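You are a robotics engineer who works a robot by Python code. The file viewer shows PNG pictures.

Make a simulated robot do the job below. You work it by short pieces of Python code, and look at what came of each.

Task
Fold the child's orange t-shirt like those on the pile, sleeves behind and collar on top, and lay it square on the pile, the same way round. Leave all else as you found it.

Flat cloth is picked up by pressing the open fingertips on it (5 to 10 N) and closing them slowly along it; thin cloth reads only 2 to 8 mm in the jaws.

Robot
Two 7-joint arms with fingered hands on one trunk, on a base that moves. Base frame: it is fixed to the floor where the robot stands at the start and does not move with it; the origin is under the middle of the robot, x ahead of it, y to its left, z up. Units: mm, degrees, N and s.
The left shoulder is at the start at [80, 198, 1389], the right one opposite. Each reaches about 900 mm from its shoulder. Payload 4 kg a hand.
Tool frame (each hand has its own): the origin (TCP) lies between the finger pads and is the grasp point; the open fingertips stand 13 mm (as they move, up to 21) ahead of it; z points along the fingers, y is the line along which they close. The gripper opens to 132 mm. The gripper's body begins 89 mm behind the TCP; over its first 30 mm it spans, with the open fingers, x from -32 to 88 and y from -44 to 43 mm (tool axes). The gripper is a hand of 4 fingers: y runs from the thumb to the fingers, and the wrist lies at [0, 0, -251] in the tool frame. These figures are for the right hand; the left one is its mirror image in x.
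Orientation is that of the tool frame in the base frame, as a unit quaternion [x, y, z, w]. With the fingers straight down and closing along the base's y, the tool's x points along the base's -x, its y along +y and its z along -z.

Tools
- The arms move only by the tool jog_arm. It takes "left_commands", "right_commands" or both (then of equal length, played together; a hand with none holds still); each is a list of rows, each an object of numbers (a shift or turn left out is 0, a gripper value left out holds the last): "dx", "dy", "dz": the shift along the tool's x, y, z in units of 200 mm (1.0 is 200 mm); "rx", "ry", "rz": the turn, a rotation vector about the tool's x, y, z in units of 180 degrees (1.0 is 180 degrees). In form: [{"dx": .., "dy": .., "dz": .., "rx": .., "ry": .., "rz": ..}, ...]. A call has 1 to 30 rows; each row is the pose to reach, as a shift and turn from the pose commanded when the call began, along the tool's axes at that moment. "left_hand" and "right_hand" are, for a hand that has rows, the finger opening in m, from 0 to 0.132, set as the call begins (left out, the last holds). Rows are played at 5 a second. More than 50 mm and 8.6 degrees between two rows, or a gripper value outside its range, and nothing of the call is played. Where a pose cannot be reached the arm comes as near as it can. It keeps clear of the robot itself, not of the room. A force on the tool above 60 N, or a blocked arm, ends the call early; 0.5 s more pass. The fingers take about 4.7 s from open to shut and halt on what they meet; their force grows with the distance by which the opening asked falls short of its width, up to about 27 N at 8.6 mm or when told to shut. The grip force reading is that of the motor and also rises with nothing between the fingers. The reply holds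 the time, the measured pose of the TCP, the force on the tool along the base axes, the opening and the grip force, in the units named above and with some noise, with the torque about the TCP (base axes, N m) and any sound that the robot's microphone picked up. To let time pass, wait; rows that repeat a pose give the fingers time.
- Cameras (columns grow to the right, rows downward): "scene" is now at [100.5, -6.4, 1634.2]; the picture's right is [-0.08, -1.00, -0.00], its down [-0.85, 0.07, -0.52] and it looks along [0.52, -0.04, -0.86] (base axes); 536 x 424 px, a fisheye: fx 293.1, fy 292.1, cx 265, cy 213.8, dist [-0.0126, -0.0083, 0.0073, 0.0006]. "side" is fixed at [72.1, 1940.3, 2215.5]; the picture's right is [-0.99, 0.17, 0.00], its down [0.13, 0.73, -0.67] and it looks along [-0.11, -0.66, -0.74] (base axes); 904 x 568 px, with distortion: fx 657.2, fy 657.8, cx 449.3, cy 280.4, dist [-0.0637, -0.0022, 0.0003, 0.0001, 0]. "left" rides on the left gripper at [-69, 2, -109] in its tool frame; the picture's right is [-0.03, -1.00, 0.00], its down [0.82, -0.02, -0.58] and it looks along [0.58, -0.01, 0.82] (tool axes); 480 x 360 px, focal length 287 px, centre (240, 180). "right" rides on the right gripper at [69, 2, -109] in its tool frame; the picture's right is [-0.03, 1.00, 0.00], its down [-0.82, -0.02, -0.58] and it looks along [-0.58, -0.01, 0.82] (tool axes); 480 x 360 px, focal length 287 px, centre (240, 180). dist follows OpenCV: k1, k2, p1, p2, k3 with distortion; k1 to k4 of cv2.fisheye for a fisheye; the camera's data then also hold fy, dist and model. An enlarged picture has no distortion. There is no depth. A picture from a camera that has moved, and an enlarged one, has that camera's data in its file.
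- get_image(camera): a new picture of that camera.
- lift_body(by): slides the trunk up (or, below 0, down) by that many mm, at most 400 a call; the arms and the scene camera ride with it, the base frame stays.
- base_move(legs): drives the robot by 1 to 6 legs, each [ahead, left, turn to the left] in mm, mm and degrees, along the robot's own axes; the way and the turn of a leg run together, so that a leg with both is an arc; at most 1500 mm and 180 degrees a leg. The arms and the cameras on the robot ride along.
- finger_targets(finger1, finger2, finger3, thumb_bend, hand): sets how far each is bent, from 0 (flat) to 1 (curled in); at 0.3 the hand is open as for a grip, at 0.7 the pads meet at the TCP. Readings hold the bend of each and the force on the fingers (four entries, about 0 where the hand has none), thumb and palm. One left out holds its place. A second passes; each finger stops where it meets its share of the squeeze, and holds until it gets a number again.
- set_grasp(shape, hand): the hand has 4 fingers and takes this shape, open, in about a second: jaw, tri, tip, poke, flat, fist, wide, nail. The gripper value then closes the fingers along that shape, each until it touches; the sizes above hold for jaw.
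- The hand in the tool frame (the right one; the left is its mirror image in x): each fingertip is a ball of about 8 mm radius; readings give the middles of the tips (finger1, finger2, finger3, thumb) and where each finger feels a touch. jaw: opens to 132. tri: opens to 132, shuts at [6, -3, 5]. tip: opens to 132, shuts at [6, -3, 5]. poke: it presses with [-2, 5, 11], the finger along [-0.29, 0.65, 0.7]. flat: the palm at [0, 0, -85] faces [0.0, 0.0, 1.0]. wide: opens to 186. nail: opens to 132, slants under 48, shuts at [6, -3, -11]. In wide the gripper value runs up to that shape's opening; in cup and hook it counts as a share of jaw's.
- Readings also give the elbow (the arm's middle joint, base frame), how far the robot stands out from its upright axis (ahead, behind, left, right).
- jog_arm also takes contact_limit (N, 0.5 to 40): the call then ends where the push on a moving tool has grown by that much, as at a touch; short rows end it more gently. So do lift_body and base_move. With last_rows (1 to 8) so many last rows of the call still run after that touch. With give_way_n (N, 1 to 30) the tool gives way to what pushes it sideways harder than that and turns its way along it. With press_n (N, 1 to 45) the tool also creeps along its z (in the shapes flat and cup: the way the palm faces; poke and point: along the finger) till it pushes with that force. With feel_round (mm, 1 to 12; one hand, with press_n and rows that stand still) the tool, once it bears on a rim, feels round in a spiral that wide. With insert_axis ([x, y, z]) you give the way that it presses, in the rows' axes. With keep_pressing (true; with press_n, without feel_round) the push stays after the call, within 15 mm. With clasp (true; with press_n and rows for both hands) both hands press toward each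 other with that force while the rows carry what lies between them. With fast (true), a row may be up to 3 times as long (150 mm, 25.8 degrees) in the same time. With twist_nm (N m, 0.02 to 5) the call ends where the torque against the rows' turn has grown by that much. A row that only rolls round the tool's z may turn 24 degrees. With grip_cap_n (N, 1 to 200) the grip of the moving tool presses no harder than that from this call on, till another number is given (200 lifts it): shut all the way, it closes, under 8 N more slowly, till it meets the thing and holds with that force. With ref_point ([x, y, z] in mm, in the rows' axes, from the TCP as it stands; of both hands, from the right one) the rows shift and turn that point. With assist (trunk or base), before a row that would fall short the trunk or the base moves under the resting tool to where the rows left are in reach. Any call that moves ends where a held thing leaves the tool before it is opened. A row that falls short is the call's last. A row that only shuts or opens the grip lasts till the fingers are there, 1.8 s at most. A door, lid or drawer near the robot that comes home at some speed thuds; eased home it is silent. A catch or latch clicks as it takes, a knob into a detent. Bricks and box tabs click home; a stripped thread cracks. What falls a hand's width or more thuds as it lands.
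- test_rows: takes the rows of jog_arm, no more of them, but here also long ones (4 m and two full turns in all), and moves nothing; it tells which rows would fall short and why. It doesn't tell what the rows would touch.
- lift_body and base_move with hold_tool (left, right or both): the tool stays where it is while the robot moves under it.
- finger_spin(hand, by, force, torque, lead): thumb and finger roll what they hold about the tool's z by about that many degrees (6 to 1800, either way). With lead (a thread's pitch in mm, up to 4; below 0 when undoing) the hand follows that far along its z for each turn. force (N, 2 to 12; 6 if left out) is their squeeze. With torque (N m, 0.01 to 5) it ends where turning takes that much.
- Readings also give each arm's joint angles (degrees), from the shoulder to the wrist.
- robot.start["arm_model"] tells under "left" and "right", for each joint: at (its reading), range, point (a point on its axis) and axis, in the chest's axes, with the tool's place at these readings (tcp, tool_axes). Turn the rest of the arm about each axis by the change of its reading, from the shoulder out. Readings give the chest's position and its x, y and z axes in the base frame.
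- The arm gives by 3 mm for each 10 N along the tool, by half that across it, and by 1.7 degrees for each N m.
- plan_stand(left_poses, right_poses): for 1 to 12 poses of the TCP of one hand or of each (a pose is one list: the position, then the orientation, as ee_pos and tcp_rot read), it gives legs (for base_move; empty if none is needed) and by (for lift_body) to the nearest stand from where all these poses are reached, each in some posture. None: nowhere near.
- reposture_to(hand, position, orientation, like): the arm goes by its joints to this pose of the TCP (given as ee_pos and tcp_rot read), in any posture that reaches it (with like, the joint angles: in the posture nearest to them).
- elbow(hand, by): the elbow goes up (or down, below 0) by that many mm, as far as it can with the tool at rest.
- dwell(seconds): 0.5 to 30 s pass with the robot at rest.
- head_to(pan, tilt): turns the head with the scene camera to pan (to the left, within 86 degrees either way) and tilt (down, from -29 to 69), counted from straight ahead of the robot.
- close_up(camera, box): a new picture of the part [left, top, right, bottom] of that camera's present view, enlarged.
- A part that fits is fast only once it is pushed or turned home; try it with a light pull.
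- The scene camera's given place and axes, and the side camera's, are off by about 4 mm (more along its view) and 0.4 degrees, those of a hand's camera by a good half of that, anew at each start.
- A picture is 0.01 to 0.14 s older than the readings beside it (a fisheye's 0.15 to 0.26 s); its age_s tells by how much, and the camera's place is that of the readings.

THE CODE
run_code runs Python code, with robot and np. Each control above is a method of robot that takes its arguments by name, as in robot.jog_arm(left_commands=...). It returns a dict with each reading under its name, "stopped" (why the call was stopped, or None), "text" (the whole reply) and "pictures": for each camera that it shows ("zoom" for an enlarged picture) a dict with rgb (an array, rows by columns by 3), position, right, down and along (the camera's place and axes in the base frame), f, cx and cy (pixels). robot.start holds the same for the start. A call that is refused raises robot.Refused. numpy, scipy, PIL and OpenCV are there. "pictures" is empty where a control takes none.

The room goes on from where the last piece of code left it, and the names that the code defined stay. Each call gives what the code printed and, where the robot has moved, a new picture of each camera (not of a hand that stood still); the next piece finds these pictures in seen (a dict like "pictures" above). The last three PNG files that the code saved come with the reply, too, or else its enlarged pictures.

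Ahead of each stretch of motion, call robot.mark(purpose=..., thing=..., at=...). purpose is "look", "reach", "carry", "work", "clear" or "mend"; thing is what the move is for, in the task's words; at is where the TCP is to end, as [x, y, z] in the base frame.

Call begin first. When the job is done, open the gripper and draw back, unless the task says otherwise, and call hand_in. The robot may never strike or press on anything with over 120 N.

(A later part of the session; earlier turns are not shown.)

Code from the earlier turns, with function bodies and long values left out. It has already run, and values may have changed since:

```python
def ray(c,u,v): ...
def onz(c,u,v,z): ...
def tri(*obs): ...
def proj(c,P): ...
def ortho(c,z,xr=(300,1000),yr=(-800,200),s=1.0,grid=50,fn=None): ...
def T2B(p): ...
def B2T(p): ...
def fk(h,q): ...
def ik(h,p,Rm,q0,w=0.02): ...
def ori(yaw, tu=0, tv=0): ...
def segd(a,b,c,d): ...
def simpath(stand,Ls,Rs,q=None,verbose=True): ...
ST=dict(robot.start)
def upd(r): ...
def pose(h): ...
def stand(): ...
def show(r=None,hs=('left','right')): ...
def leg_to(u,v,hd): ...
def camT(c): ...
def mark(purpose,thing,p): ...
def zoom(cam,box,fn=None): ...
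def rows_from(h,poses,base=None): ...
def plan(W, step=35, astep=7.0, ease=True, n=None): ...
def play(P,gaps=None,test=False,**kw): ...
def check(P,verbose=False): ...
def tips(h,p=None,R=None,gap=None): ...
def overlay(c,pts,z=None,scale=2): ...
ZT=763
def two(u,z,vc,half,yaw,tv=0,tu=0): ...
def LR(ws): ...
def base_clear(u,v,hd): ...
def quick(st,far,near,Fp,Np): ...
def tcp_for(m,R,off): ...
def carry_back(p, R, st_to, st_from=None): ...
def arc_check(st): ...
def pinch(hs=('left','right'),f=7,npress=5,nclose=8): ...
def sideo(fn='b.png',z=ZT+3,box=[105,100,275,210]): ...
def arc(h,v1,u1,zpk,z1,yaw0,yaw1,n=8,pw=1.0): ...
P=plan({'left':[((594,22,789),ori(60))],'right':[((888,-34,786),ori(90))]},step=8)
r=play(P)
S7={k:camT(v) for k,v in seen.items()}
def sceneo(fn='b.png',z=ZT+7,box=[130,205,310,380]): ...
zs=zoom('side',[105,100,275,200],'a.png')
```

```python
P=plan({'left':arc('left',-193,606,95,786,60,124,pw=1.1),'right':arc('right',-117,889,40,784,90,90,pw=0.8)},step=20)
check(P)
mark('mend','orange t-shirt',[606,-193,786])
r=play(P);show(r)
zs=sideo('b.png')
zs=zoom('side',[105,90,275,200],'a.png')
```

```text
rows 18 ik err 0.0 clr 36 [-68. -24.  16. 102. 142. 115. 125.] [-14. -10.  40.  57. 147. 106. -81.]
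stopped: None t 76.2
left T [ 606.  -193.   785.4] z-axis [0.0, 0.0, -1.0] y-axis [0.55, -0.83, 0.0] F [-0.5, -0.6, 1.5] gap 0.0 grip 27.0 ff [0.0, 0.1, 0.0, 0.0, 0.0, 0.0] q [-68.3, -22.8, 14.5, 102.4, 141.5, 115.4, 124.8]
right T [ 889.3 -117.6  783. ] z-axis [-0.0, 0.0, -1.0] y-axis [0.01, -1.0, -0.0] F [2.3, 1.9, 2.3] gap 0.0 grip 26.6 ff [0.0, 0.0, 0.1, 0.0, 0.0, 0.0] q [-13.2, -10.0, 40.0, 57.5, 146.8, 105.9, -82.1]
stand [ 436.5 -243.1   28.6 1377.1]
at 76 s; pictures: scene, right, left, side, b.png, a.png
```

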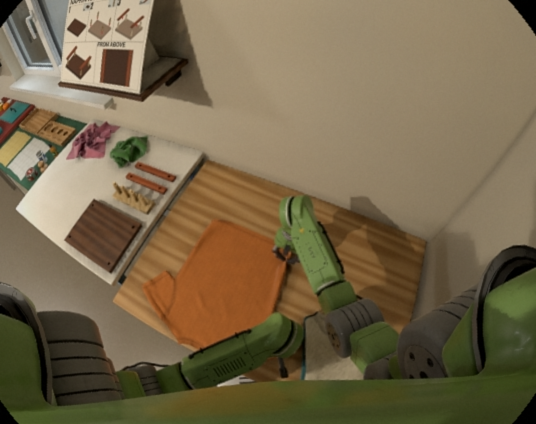

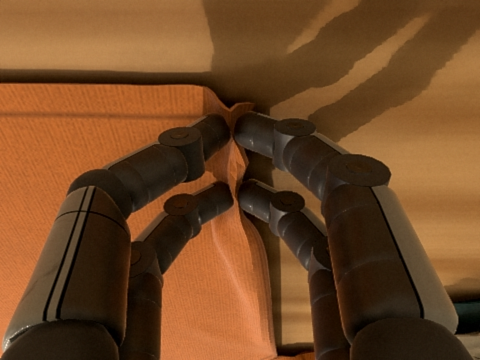

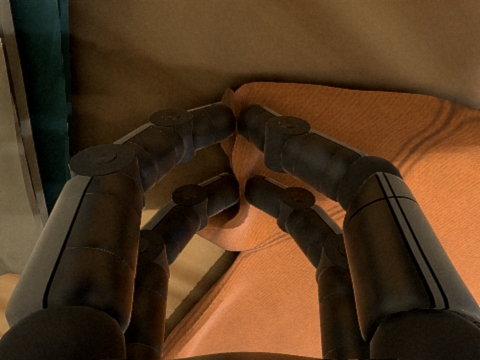

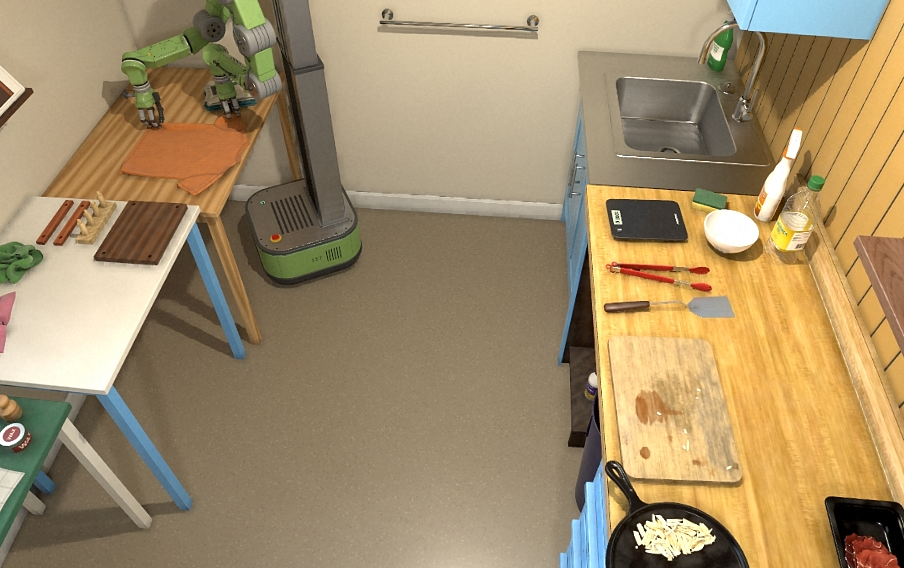

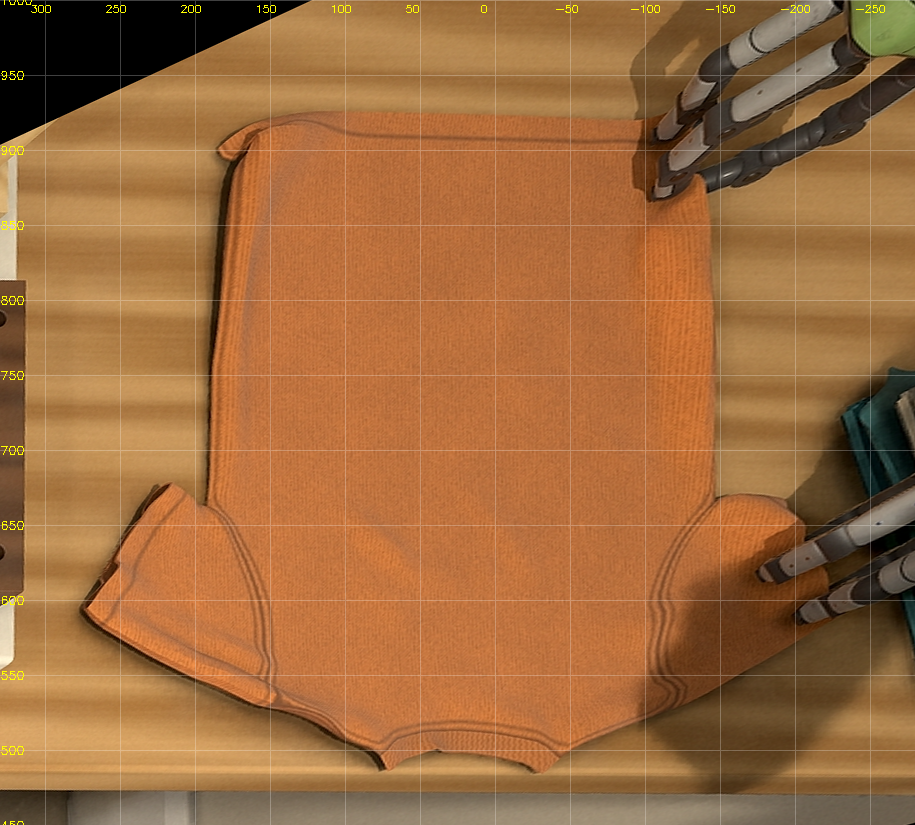

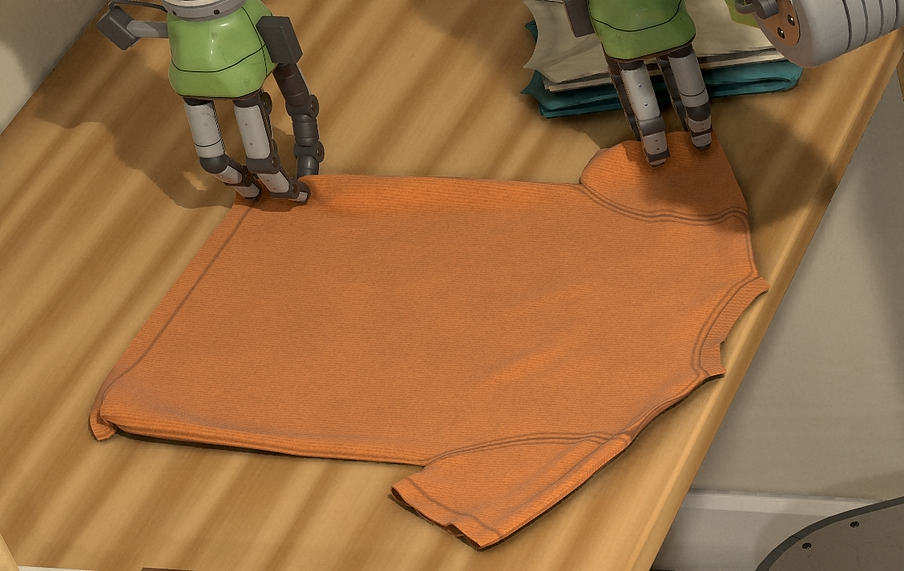

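```python
def arc2(h,v1,u1,ztop,z1,yaw0,yaw1,lean,n=10,pw=1.0):
    p0,_=pose(h);out=[];zpk=ztop-(p0[2]+z1)/2
    for k in range(1,n+1):
        t=k/n;th=np.pi*t;c=(1-np.cos(th))/2
        out.append(((p0[0]+(u1-p0[0])*c,p0[1]+(v1-p0[1])*c,p0[2]+(z1-p0[2])*t+zpk*max(np.sin(th),0)**pw),ori(yaw0+(yaw1-yaw0)*c,tv=lean*c)))
    return out
P=plan({'left':arc2('left',24,604,866,790,124,58,32,pw=1.3),'right':arc2('right',-39,889,814,787,90,90,18,pw=0.9)},step=18,astep=6)
check(P);t=play(P,test=True);print(t)
if t.startswith('every'):
    mark('work','orange t-shirt',[604,24,790])
    r=play(P);show(r)
    zs=sceneo()
    zs=zoom('side',[105,100,275,200],'a.png')
```

```text
rows 18 ik err 0.0 clr 38 [ 16. -27.  30.  83. 151. 138. -36.] [-27.  26.  20.  28. 134. 110. -69.]
every row is in reach
left fingertips at the last pose, as now bent (base frame): [[568.0, -127.0, 786.0], [596.0, -149.0, 794.0], [607.0, -140.0, 787.0], [578.0, -118.0, 779.0]]
right fingertips at the last pose, as now bent (base frame): [[866.0, -275.0, 784.0], [831.0, -266.0, 784.0], [835.0, -251.0, 780.0], [870.0, -260.0, 780.0]]
stopped: None t 80.7
left T [602.3  24.4 790.1] z-axis [-0.0, -0.52, -0.85] y-axis [-0.52, -0.73, 0.45] F [0.0, -0.6, 2.0] gap 0.0 grip 26.4 ff [0.0, 0.0, 0.0, 0.0, 0.0, 0.0] q [15.6, -27.2, 29.8, 83.5, 150.6, 138.1, -35.6]
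right T [889.3 -38.5 787.7] z-axis [0.0, -0.3, -0.95] y-axis [-0.0, -0.95, 0.3] F [-1.1, 0.4, 5.3] gap 0.0 grip 27.0 ff [0.0, 0.0, 0.1, 0.0, 0.0, 0.0] q [-26.5, 24.6, 22.1, 29.6, 134.2, 110.4, -69.2]
stand [ 436.5 -243.1   28.6 1377.1]
at 81 s; pictures: scene, right, left, side, b.png, a.png
```

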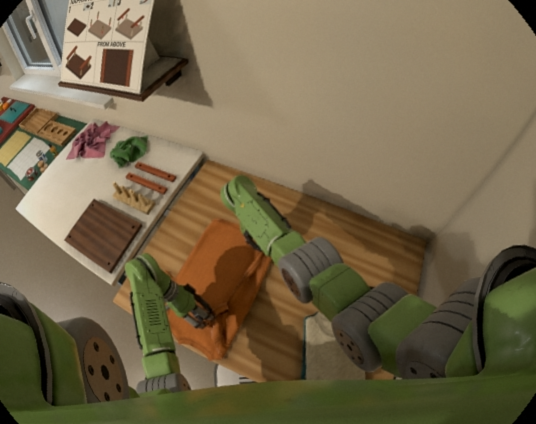

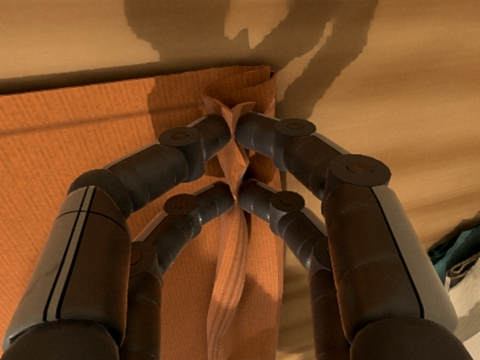

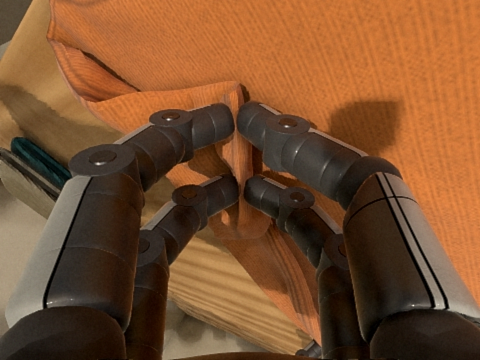

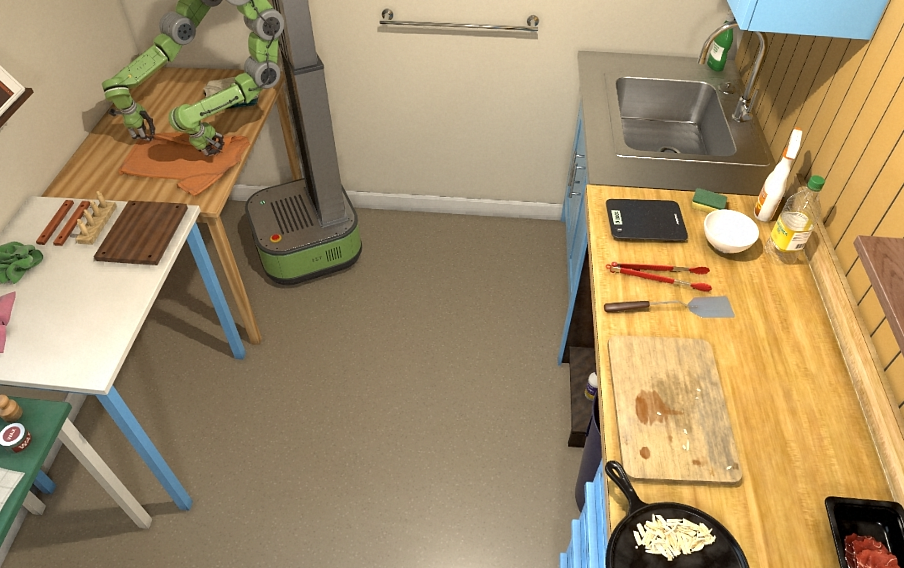

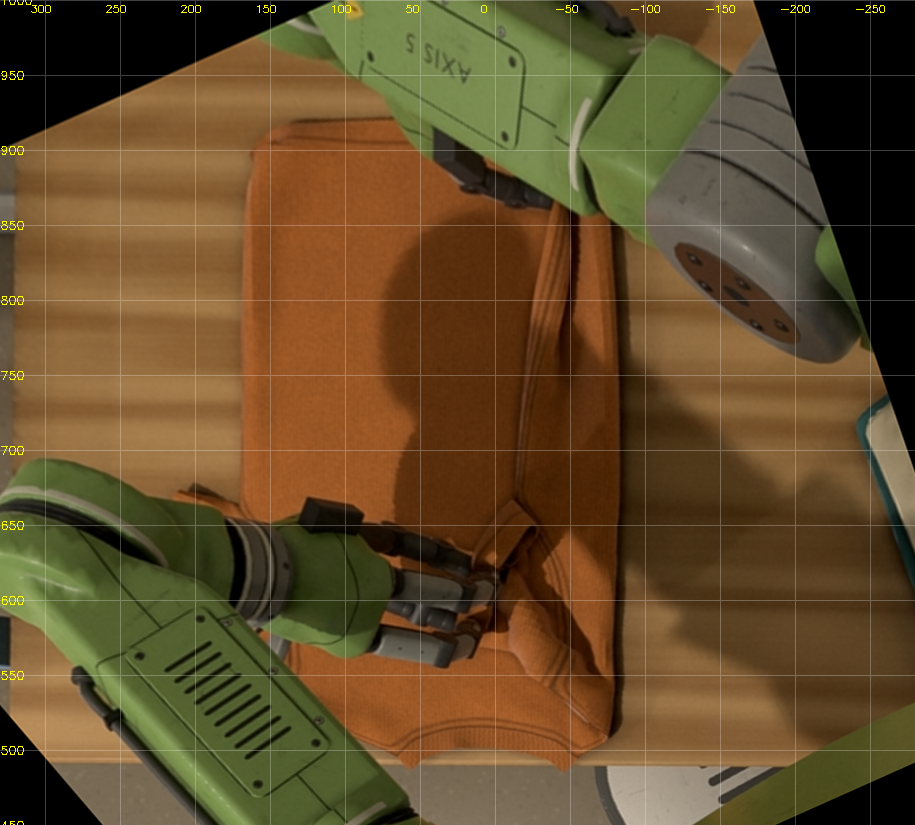

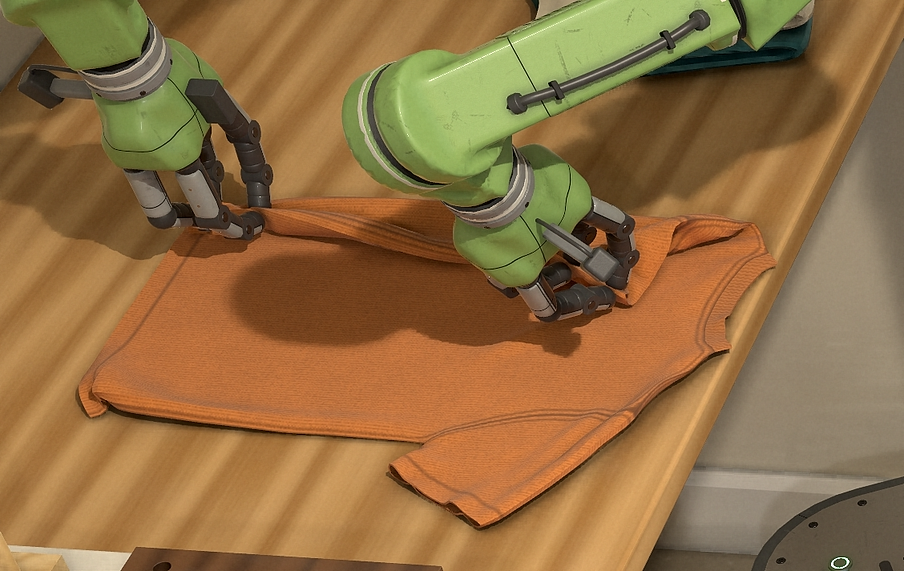

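```python
def hold_then(P,n):
    return {h:[pose(h)]*n+p for h,p in P.items()}
P=plan({'left':[((600,45,787),ori(60,tv=10)),((592,72,786),ori(62,tv=0)),((586,96,787),ori(64,tv=-5)),((586,106,815),ori(66,tv=-5))],
        'right':[((887,-20,786),ori(90,tv=6)),((885,6,786),ori(90,tv=0)),((885,28,787),ori(90,tv=-4)),((885,38,815),ori(90,tv=-4))]},step=10,astep=6)
P=hold_then(P,3)
check(P)
mark('clear','orange t-shirt',[586,106,815])
r=play(P,gaps={'left':32,'right':30});show(r)
zs=sceneo()
zs=zoom('side',[105,100,275,200],'a.png')
```

```text
rows 17 ik err 0.0 clr 176 [  5. -38.  28. 105. 139. 113.  -5.] [-26.  16.  27.  44. 151. 101. -67.]
stopped: None t 85.1
left T [585.9 106.2 814.7] z-axis [0.0, 0.08, -1.0] y-axis [-0.41, -0.91, -0.07] F [0.6, 0.3, 1.6] gap 31.2 grip 0.0 ff [0.1, 0.0, 0.0, 0.1, 0.0, 0.0] q [5.1, -38.2, 28.4, 105.1, 139.1, 113.0, -5.5]
right T [884.7  37.  814.6] z-axis [-0.0, 0.06, -1.0] y-axis [-0.0, -1.0, -0.06] F [1.7, 1.9, 1.4] gap 31.2 grip 0.2 ff [0.0, 0.1, 0.1, 0.0, 0.0, 0.0] q [-25.7, 15.9, 27.2, 44.0, 150.9, 101.3, -67.1]
stand [ 436.5 -243.1   28.6 1377. ]
at 85 s; pictures: scene, right, left, side, b.png, a.png
```

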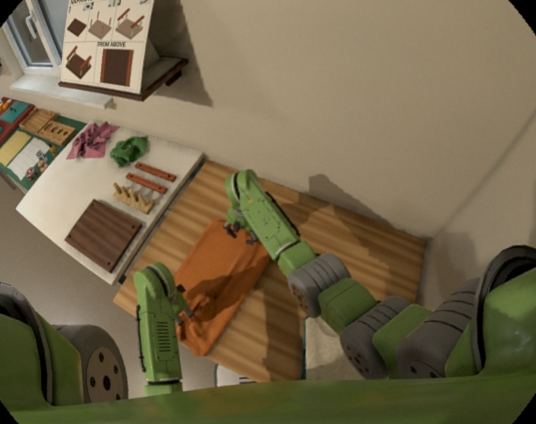

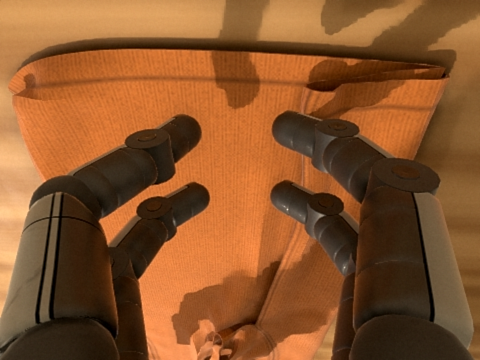

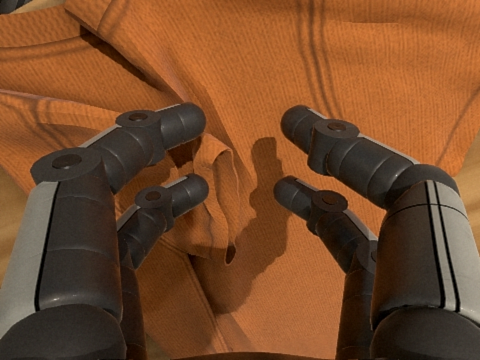

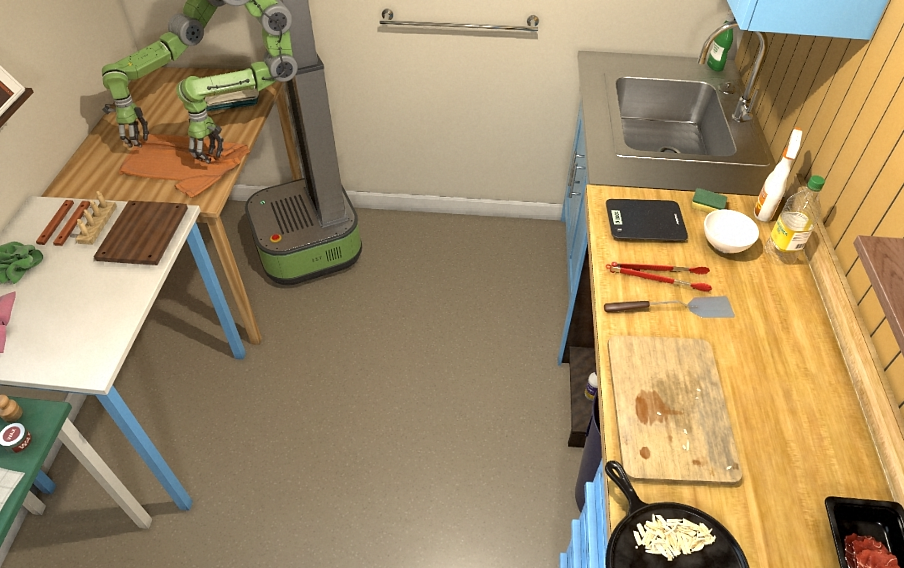

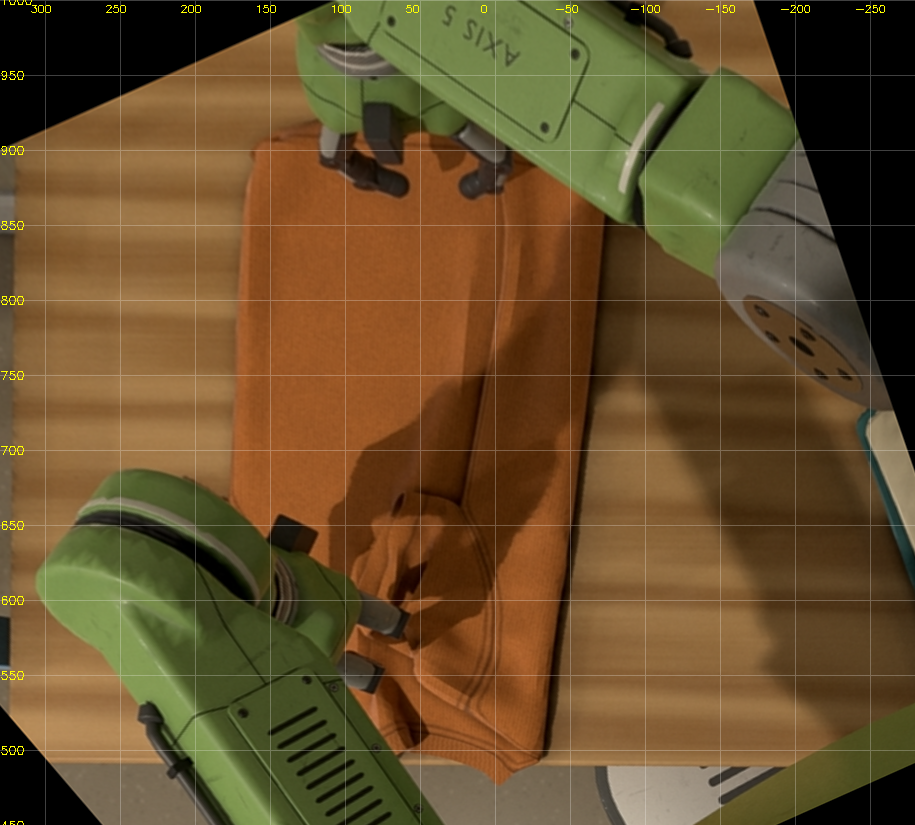

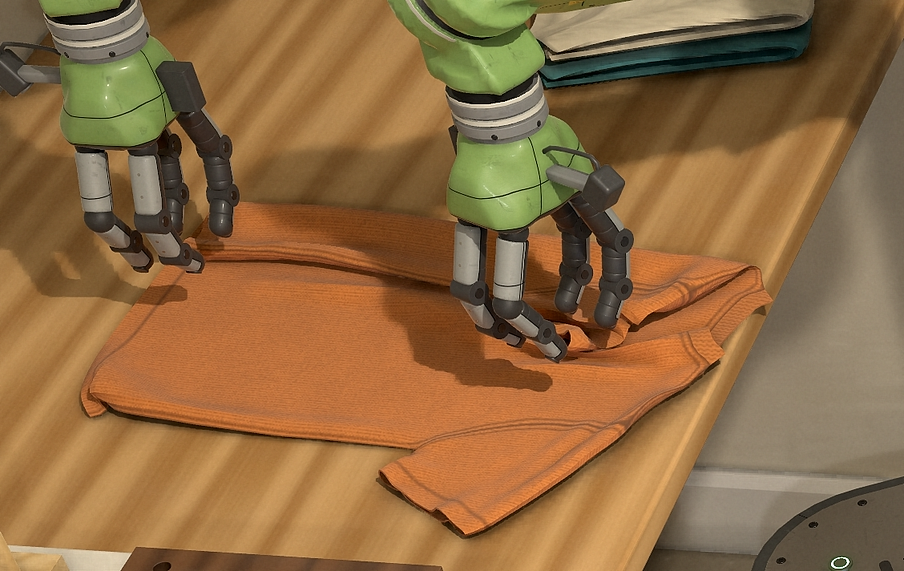

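```python
S8={k:camT(v) for k,v in seen.items()}
za=zoom('side',[195,135,255,180],'a.png')
zb=zoom('scene',[165,275,245,360])
ortho(zb,ZT+10,xr=(470,720),yr=(-90,160),s=3.4,grid=20,fn='b.png')
zc=zoom('left',[0,0,360,300],'c.png')
```

```text
at 85 s; pictures: a.png, b.png, c.png
```

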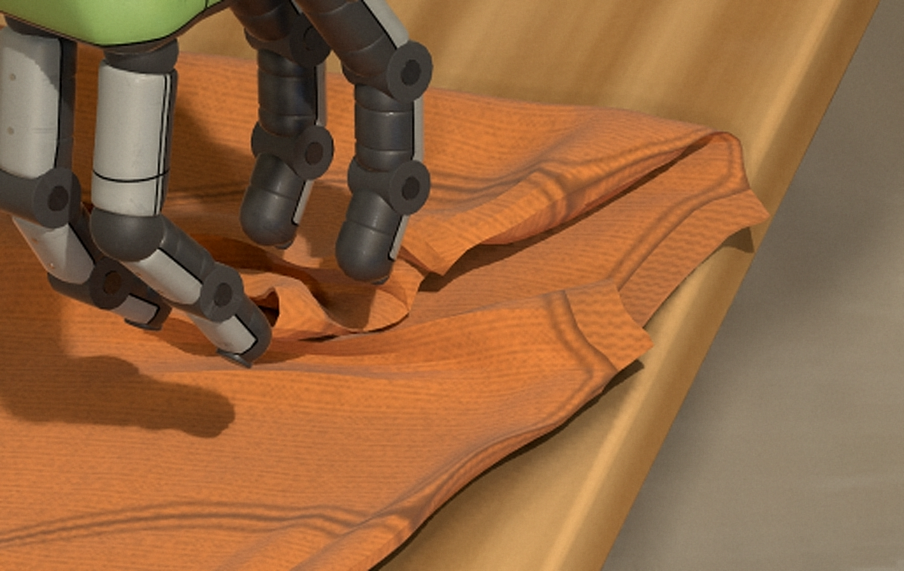

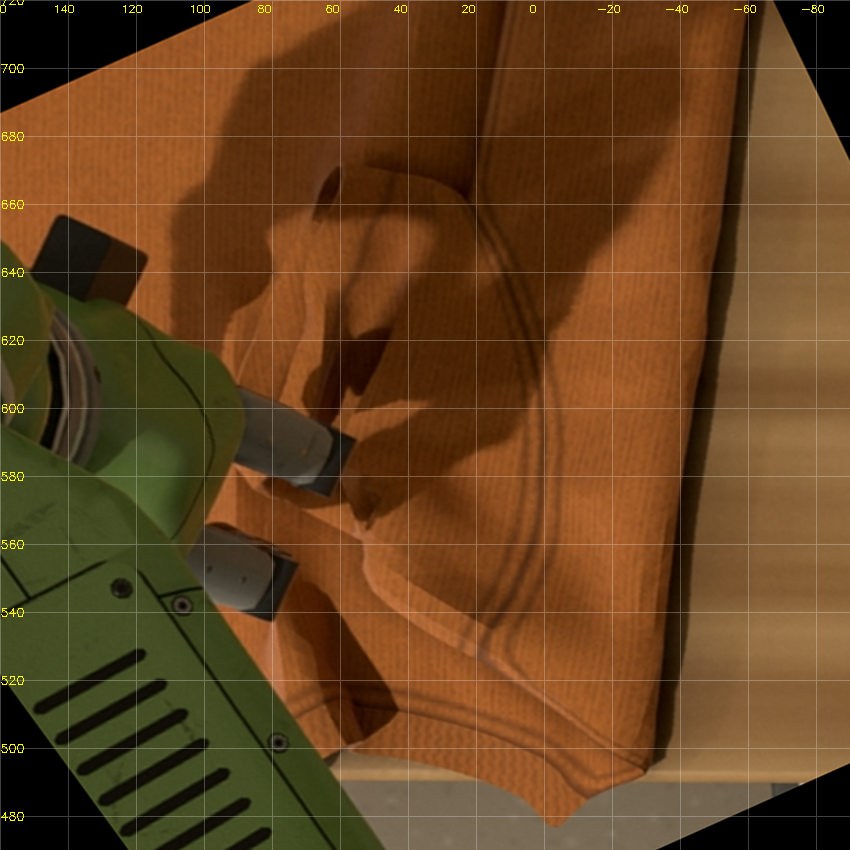

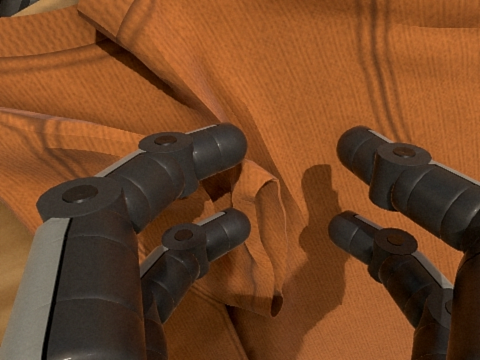

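```python
SB=(436,-128,28.6)
Ln=[((603,245,777),ori(56)),((603,275,790),ori(56)),((603,150,866),ori(90,tv=-12)),((603,45,795),ori(120,tv=-22))]
Rf=[((885,150,777),ori(95)),((885,155,790),ori(95)),((885,110,814),ori(90,tv=-10)),((885,70,787),ori(90,tv=-20))]
simpath(SB+(1377,),Ln,Rf,q={h:np.array(ST[h+'_joint angles']) for h in('left','right')})
print(arc_check(SB))
mark('reach','orange t-shirt',[586,221,815])
r=upd(robot.base_move(legs=[leg_to(*SB)]));show(r)
zs=sceneo(box=[150,215,350,385])
```

```text
[603 245 777] [885 150 777] err 0 0 clr 187 [ 11. -29.  26.  94. 144. 110. -20.] [-27.  25.  18.  35. 152.  93. -68.] elb z 1061 1127
[603 275 790] [885 155 790] err 0 0 clr 201 [ 16. -27.  28.  92. 142. 114. -26.] [-27.  24.  20.  36. 151.  96. -68.] elb z 1060 1129
[603 150 866] [885 110 814] err 0 0 clr 139 [-24. -41.  27. 116. 122. 128.  38.] [-21.   3.  31.  58. 155. 101. -72.] elb z 1078 1090
[603  45 795] [885  70 787] err 0 16 clr 55 [-63. -27.  16. 103. 114. 131. 105.] [-14.  13. -12.  94. 162.  99. -78.] elb z 1055 1046
(array([66.5, 57.5, 62.5]), array([ 436., -128.]))
stopped: None t 87.0
left T [585.  223.1 814. ] z-axis [0.0, 0.08, -1.0] y-axis [-0.41, -0.91, -0.07] F [0.2, 0.2, 0.9] gap 31.2 grip 0.1 ff [0.0, 0.0, 0.0, 0.0, 0.0, 0.1] q [5.1, -38.2, 28.4, 105.1, 139.2, 113.1, -5.5]
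right T [883.9 154.3 814.7] z-axis [-0.0, 0.06, -1.0] y-axis [-0.0, -1.0, -0.06] F [-0.2, 1.1, 2.8] gap 31.2 grip 0.1 ff [0.1, 0.1, 0.1, 0.1, 0.0, 0.0] q [-25.7, 16.0, 27.2, 43.9, 150.9, 101.4, -67.1]
stand [ 432.8 -129.6   28.6 1377. ]
at 87 s; pictures: scene, right, left, side, b.png
```

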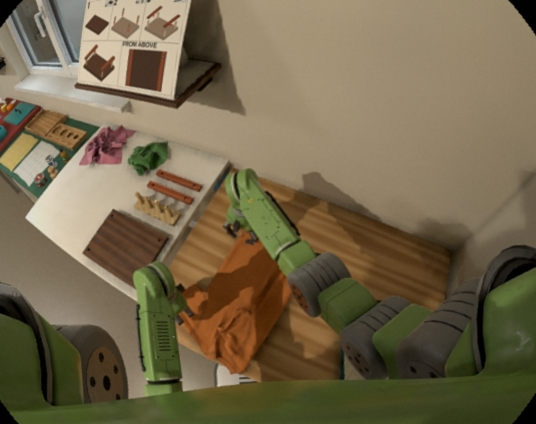

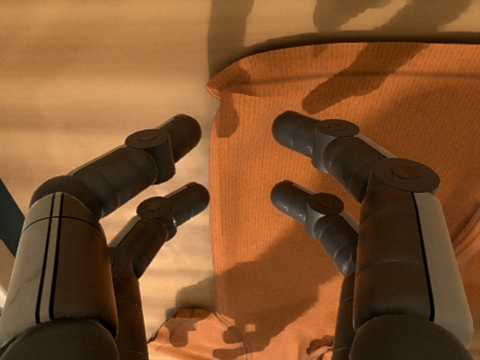

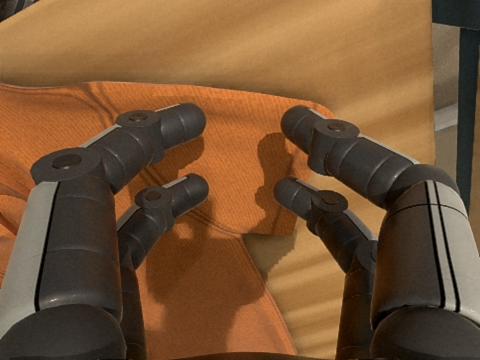

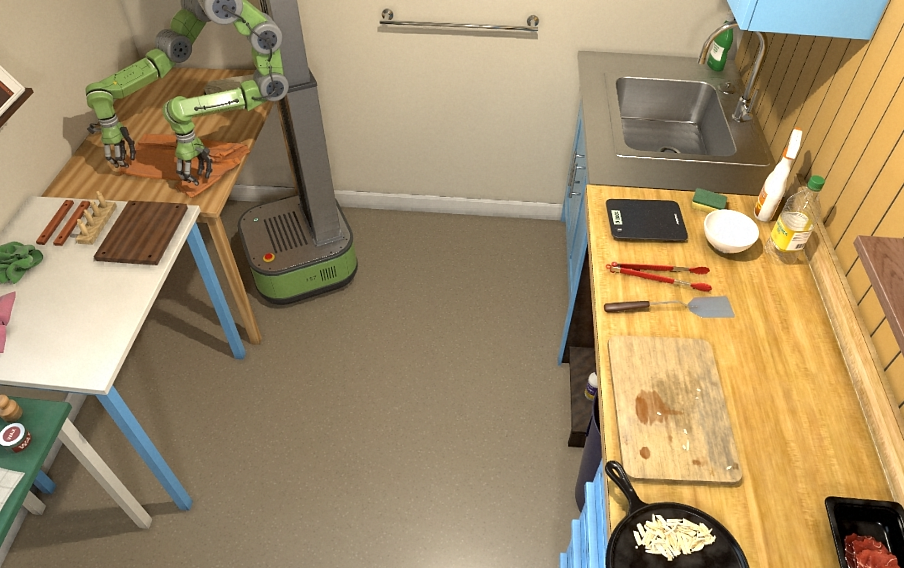

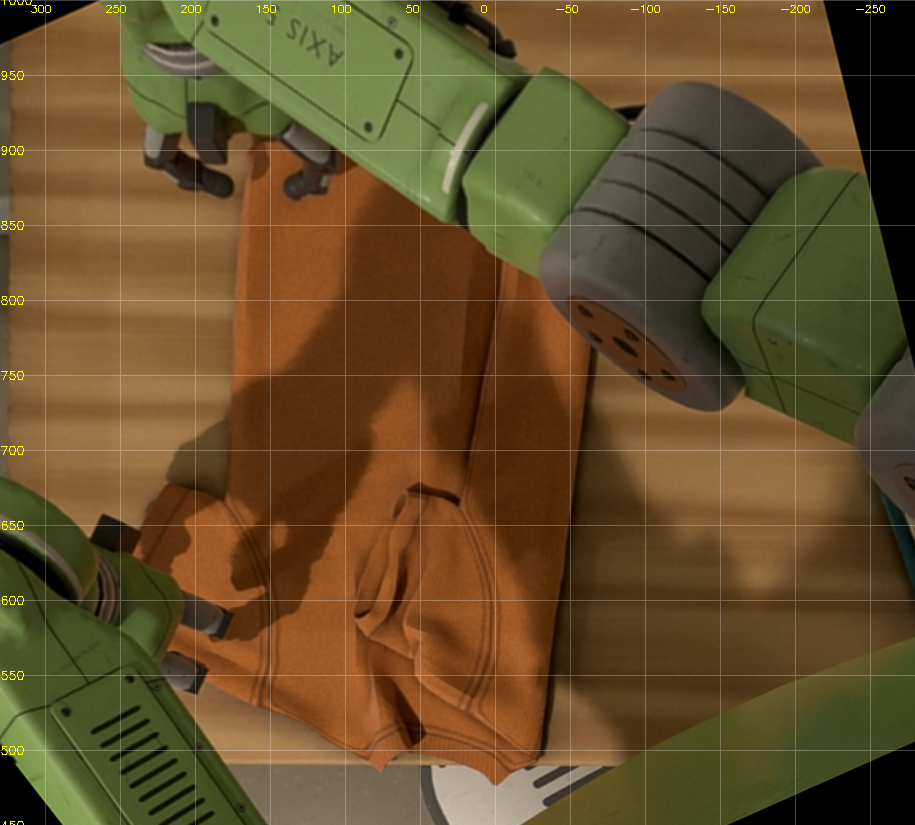

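```python
S9={k:camT(v) for k,v in seen.items()}
for n,p in dict(corner=(207,86),hem0=(250,57),hem1=(400,42),side1=(211,130),side2=(211,230),armpit=(218,312)).items(): print(n,onz(S9['right'],*p,ZT+5))
for n,p in dict(tip=(330,109),cuff=(308,175),low=(293,235),armpit=(240,235),top=(200,86)).items(): print(n,onz(S9['left'],*p,ZT+3))
print(tri((S9['right'],207,86),(S8['right'],10,86)))
for p in [(447,76),(425,135)]: print('rfold',onz(S8['right'],*p,ZT+5))
za=zoom('side',[105,140,165,185],'a.png')
zb=zoom('right',[170,30,330,150],'b.png')
```

```text
corner [904.8 175.5 768. ]
hem0 [919.3 152.  768. ]
hem1 [924.9  79.8 768. ]
side1 [878.6 175.7 768. ]
side2 [794.6 183.2 768. ]
armpit [679.1 186.5 768. ]
tip [599.5 276.4 766. ]
cuff [638.7 252.  766. ]
low [687.8 226.2 766. ]
armpit [668.8 189.3 766. ]
top [556.6 213.5 766. ]
(array([904.1, 176.4, 763.2]), [0.8, 0.8])
rfold [909.7 -64.7 768. ]
rfold [876.7 -65.  768. ]
at 87 s; pictures: a.png, b.png
```

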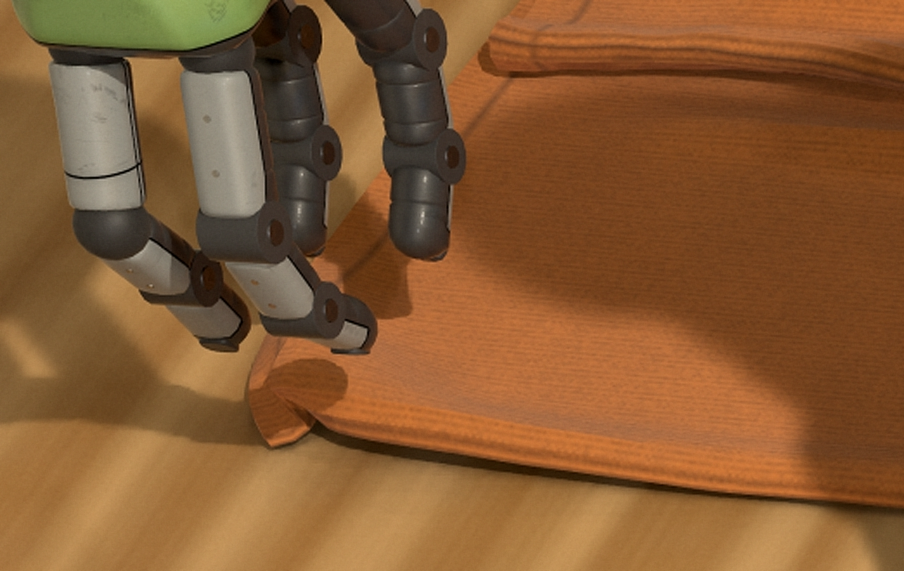

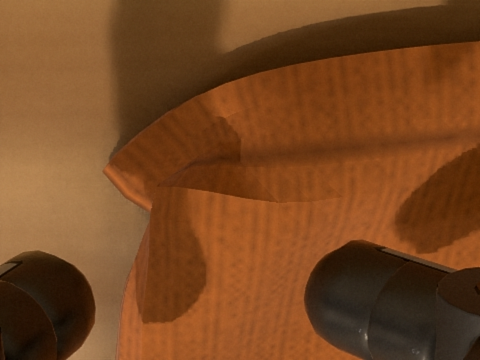

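```python
P=plan({'left':[((610,240,797),ori(61,tv=-1)),((613,243,778),ori(60))],'right':[((881,159,797),ori(90,tv=-1)),((880,160,778),ori(90))]},step=14)
check(P)
mark('reach','orange t-shirt',[613,243,777])
r=play(P);show(r)
mark('work','orange t-shirt',[613,243,777])
r=pinch(npress=4)
P=plan({'left':[((612,250,787),ori(60)),((609,269,789),ori(62))],'right':[((880,160,784),ori(90)),((880,161,786),ori(90))]},step=8)
mark('work','orange t-shirt',[609,269,787])
r=play(P);show(r)
zs=sceneo(box=[150,215,350,385])
zs=zoom('side',[105,100,275,210],'a.png')
```

```text
rows 6 ik err 0.0 clr 169 [  9. -27.  26.  92. 144. 111. -14.] [-28.  28.  15.  33. 153.  92. -61.]
stopped: None t 88.7
left T [612.5 241.6 777.9] z-axis [-0.0, -0.0, -1.0] y-axis [-0.5, -0.87, 0.0] F [0.6, -0.2, 1.8] gap 31.2 grip 0.0 ff [0.1, 0.1, 0.1, 0.0, 0.0, 0.0] q [9.2, -28.0, 26.2, 93.0, 144.0, 111.2, -14.1]
right T [879.8 159.1 778.4] z-axis [0.0, 0.0, -1.0] y-axis [0.0, -1.0, -0.0] F [1.4, 1.2, 2.2] gap 31.2 grip 0.2 ff [0.0, 0.0, 0.0, 0.0, 0.0, 0.0] q [-27.7, 25.7, 17.5, 35.0, 152.1, 93.2, -61.7]
stand [ 432.6 -130.    28.6 1377.1]
stopped: None t 89.8
left T [613.1 241.6 776.4] z-axis [0.0, -0.0, -1.0] y-axis [-0.5, -0.87, 0.0] F [0.9, -0.7, 6.7] gap 32.4 grip 0.1 ff [0.0, 0.0, 0.0, 0.0, 0.1, 0.1] q [9.2, -27.8, 25.9, 92.7, 144.3, 110.6, -13.8]
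right T [879.8 158.  776.5] z-axis [0.01, 0.0, -1.0] y-axis [0.0, -1.0, -0.0] F [0.5, 1.2, 5.5] gap 31.2 grip 0.1 ff [0.1, 0.1, 0.0, 0.0, 0.0, 0.0] q [-27.7, 26.2, 16.9, 34.6, 152.2, 92.5, -61.3]
stand [ 432.6 -130.    28.6 1377.1]
stopped: None t 93.4
left T [613.4 241.6 776.7] z-axis [0.0, -0.0, -1.0] y-axis [-0.5, -0.87, 0.0] F [0.1, 0.6, 7.0] gap 0.0 grip 26.9 ff [0.0, 0.1, 0.0, 0.0, 0.1, 0.1] q [9.1, -27.7, 25.9, 92.7, 144.2, 110.7, -13.7]
right T [880.2 158.4 776.8] z-axis [0.0, 0.0, -1.0] y-axis [0.0, -1.0, -0.0] F [0.2, 1.8, 6.6] gap 0.0 grip 27.4 ff [0.0, 0.0, 0.1, 0.1, 0.0, 0.0] q [-27.6, 26.4, 16.8, 34.5, 152.3, 92.4, -61.4]
stand [ 432.6 -130.    28.6 1377. ]
stopped: None t 95.2
left T [608.9 268.9 786. ] z-axis [-0.01, 0.0, -1.0] y-axis [-0.47, -0.88, 0.0] F [0.8, 0.3, 0.6] gap 0.0 grip 26.9 ff [0.0, 0.1, 0.0, 0.0, 0.0, 0.0] q [13.9, -26.2, 27.5, 91.5, 142.4, 113.6, -17.8]
right T [879.5 161.2 782.5] z-axis [-0.01, -0.0, -1.0] y-axis [0.0, -1.0, 0.0] F [-0.5, 2.2, 1.4] gap 0.0 grip 26.8 ff [0.1, 0.0, 0.0, 0.1, 0.0, 0.1] q [-27.7, 26.5, 17.5, 34.5, 151.9, 94.1, -62.1]
stand [ 432.6 -130.    28.6 1377.1]
at 95 s; pictures: scene, right, left, side, b.png, a.png
```

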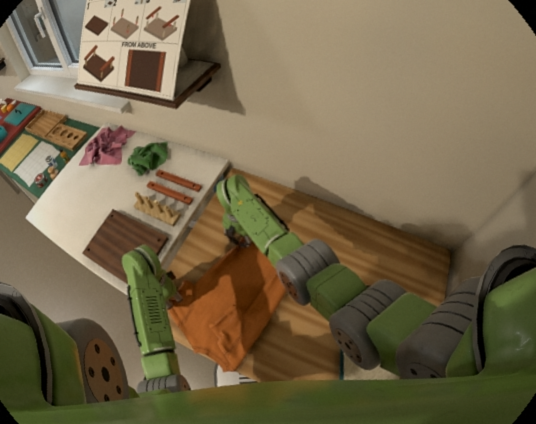

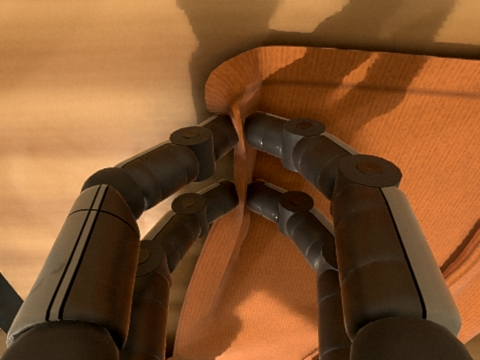

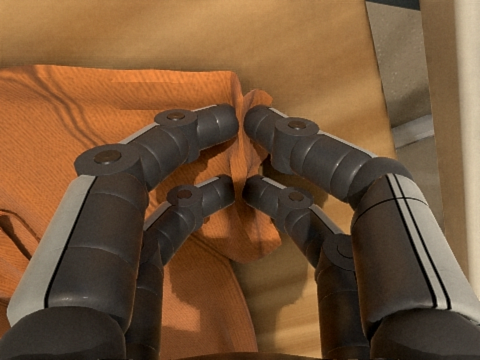

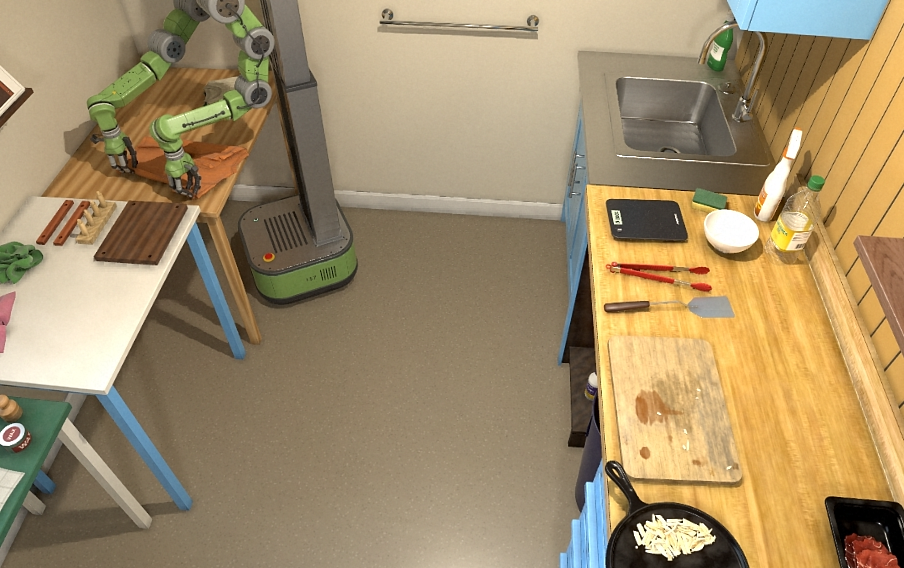

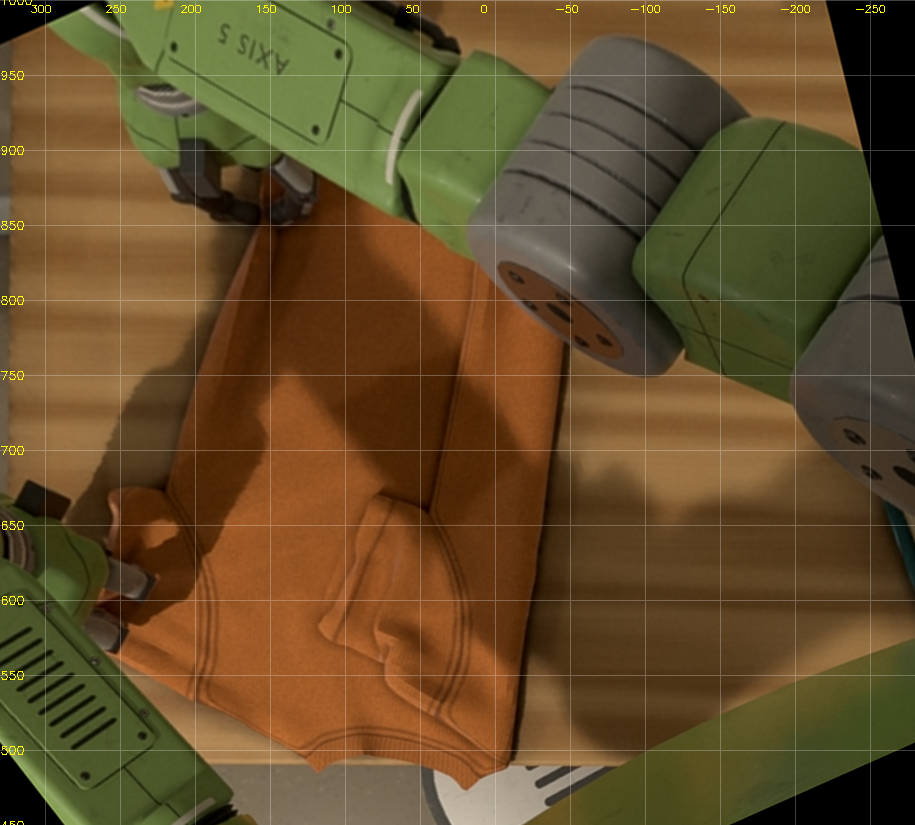

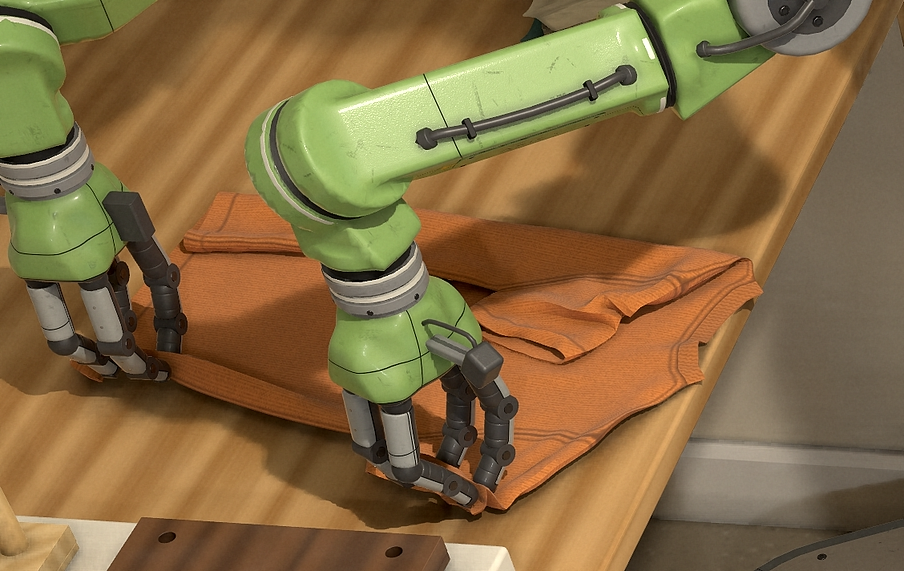

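```python
P=plan({'left':arc2('left',78,584,851,794,62,112,-24,pw=1.3),'right':arc2('right',90,871,811,787,90,80,-11,pw=0.9)},step=16,astep=5)
check(P);t=play(P,test=True);print(t)
if t.startswith('every'):
    mark('work','orange t-shirt',[584,78,794])
    r=play(P);show(r)
    zs=sceneo(box=[150,215,350,385])
    zs=zoom('side',[105,100,275,210],'a.png')
```

```text
rows 18 ik err 0.0 clr 72 [-59. -32.  17. 104. 114. 127.  96.] [-20.  -1.  30.  59. 159.  96. -62.]
every row is in reach
left fingertips at the last pose, as now bent (base frame): [[569.0, -81.0, 783.0], [604.0, -77.0, 789.0], [602.0, -61.0, 795.0], [566.0, -66.0, 790.0]]
right fingertips at the last pose, as now bent (base frame): [[878.0, -149.0, 779.0], [846.0, -133.0, 780.0], [852.0, -119.0, 783.0], [884.0, -135.0, 782.0]]
stopped: None t 99.9
left T [584.2  77.8 794.1] z-axis [-0.0, 0.41, -0.91] y-axis [0.37, -0.85, -0.38] F [-0.4, 0.4, 2.1] gap 0.0 grip 26.7 ff [0.0, 0.0, 0.1, 0.0, 0.0, 0.0] q [-60.3, -32.4, 17.3, 104.3, 114.1, 127.2, 96.2]
right T [870.4  90.5 787.4] z-axis [0.0, 0.19, -0.98] y-axis [-0.18, -0.97, -0.19] F [0.5, 2.2, 1.5] gap 0.0 grip 26.8 ff [0.1, 0.0, 0.0, 0.0, 0.0, 0.0] q [-19.7, -2.3, 30.9, 59.9, 158.2, 96.1, -61.4]
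stand [ 432.6 -130.    28.6 1377.1]
at 100 s; pictures: scene, right, left, side, b.png, a.png
```

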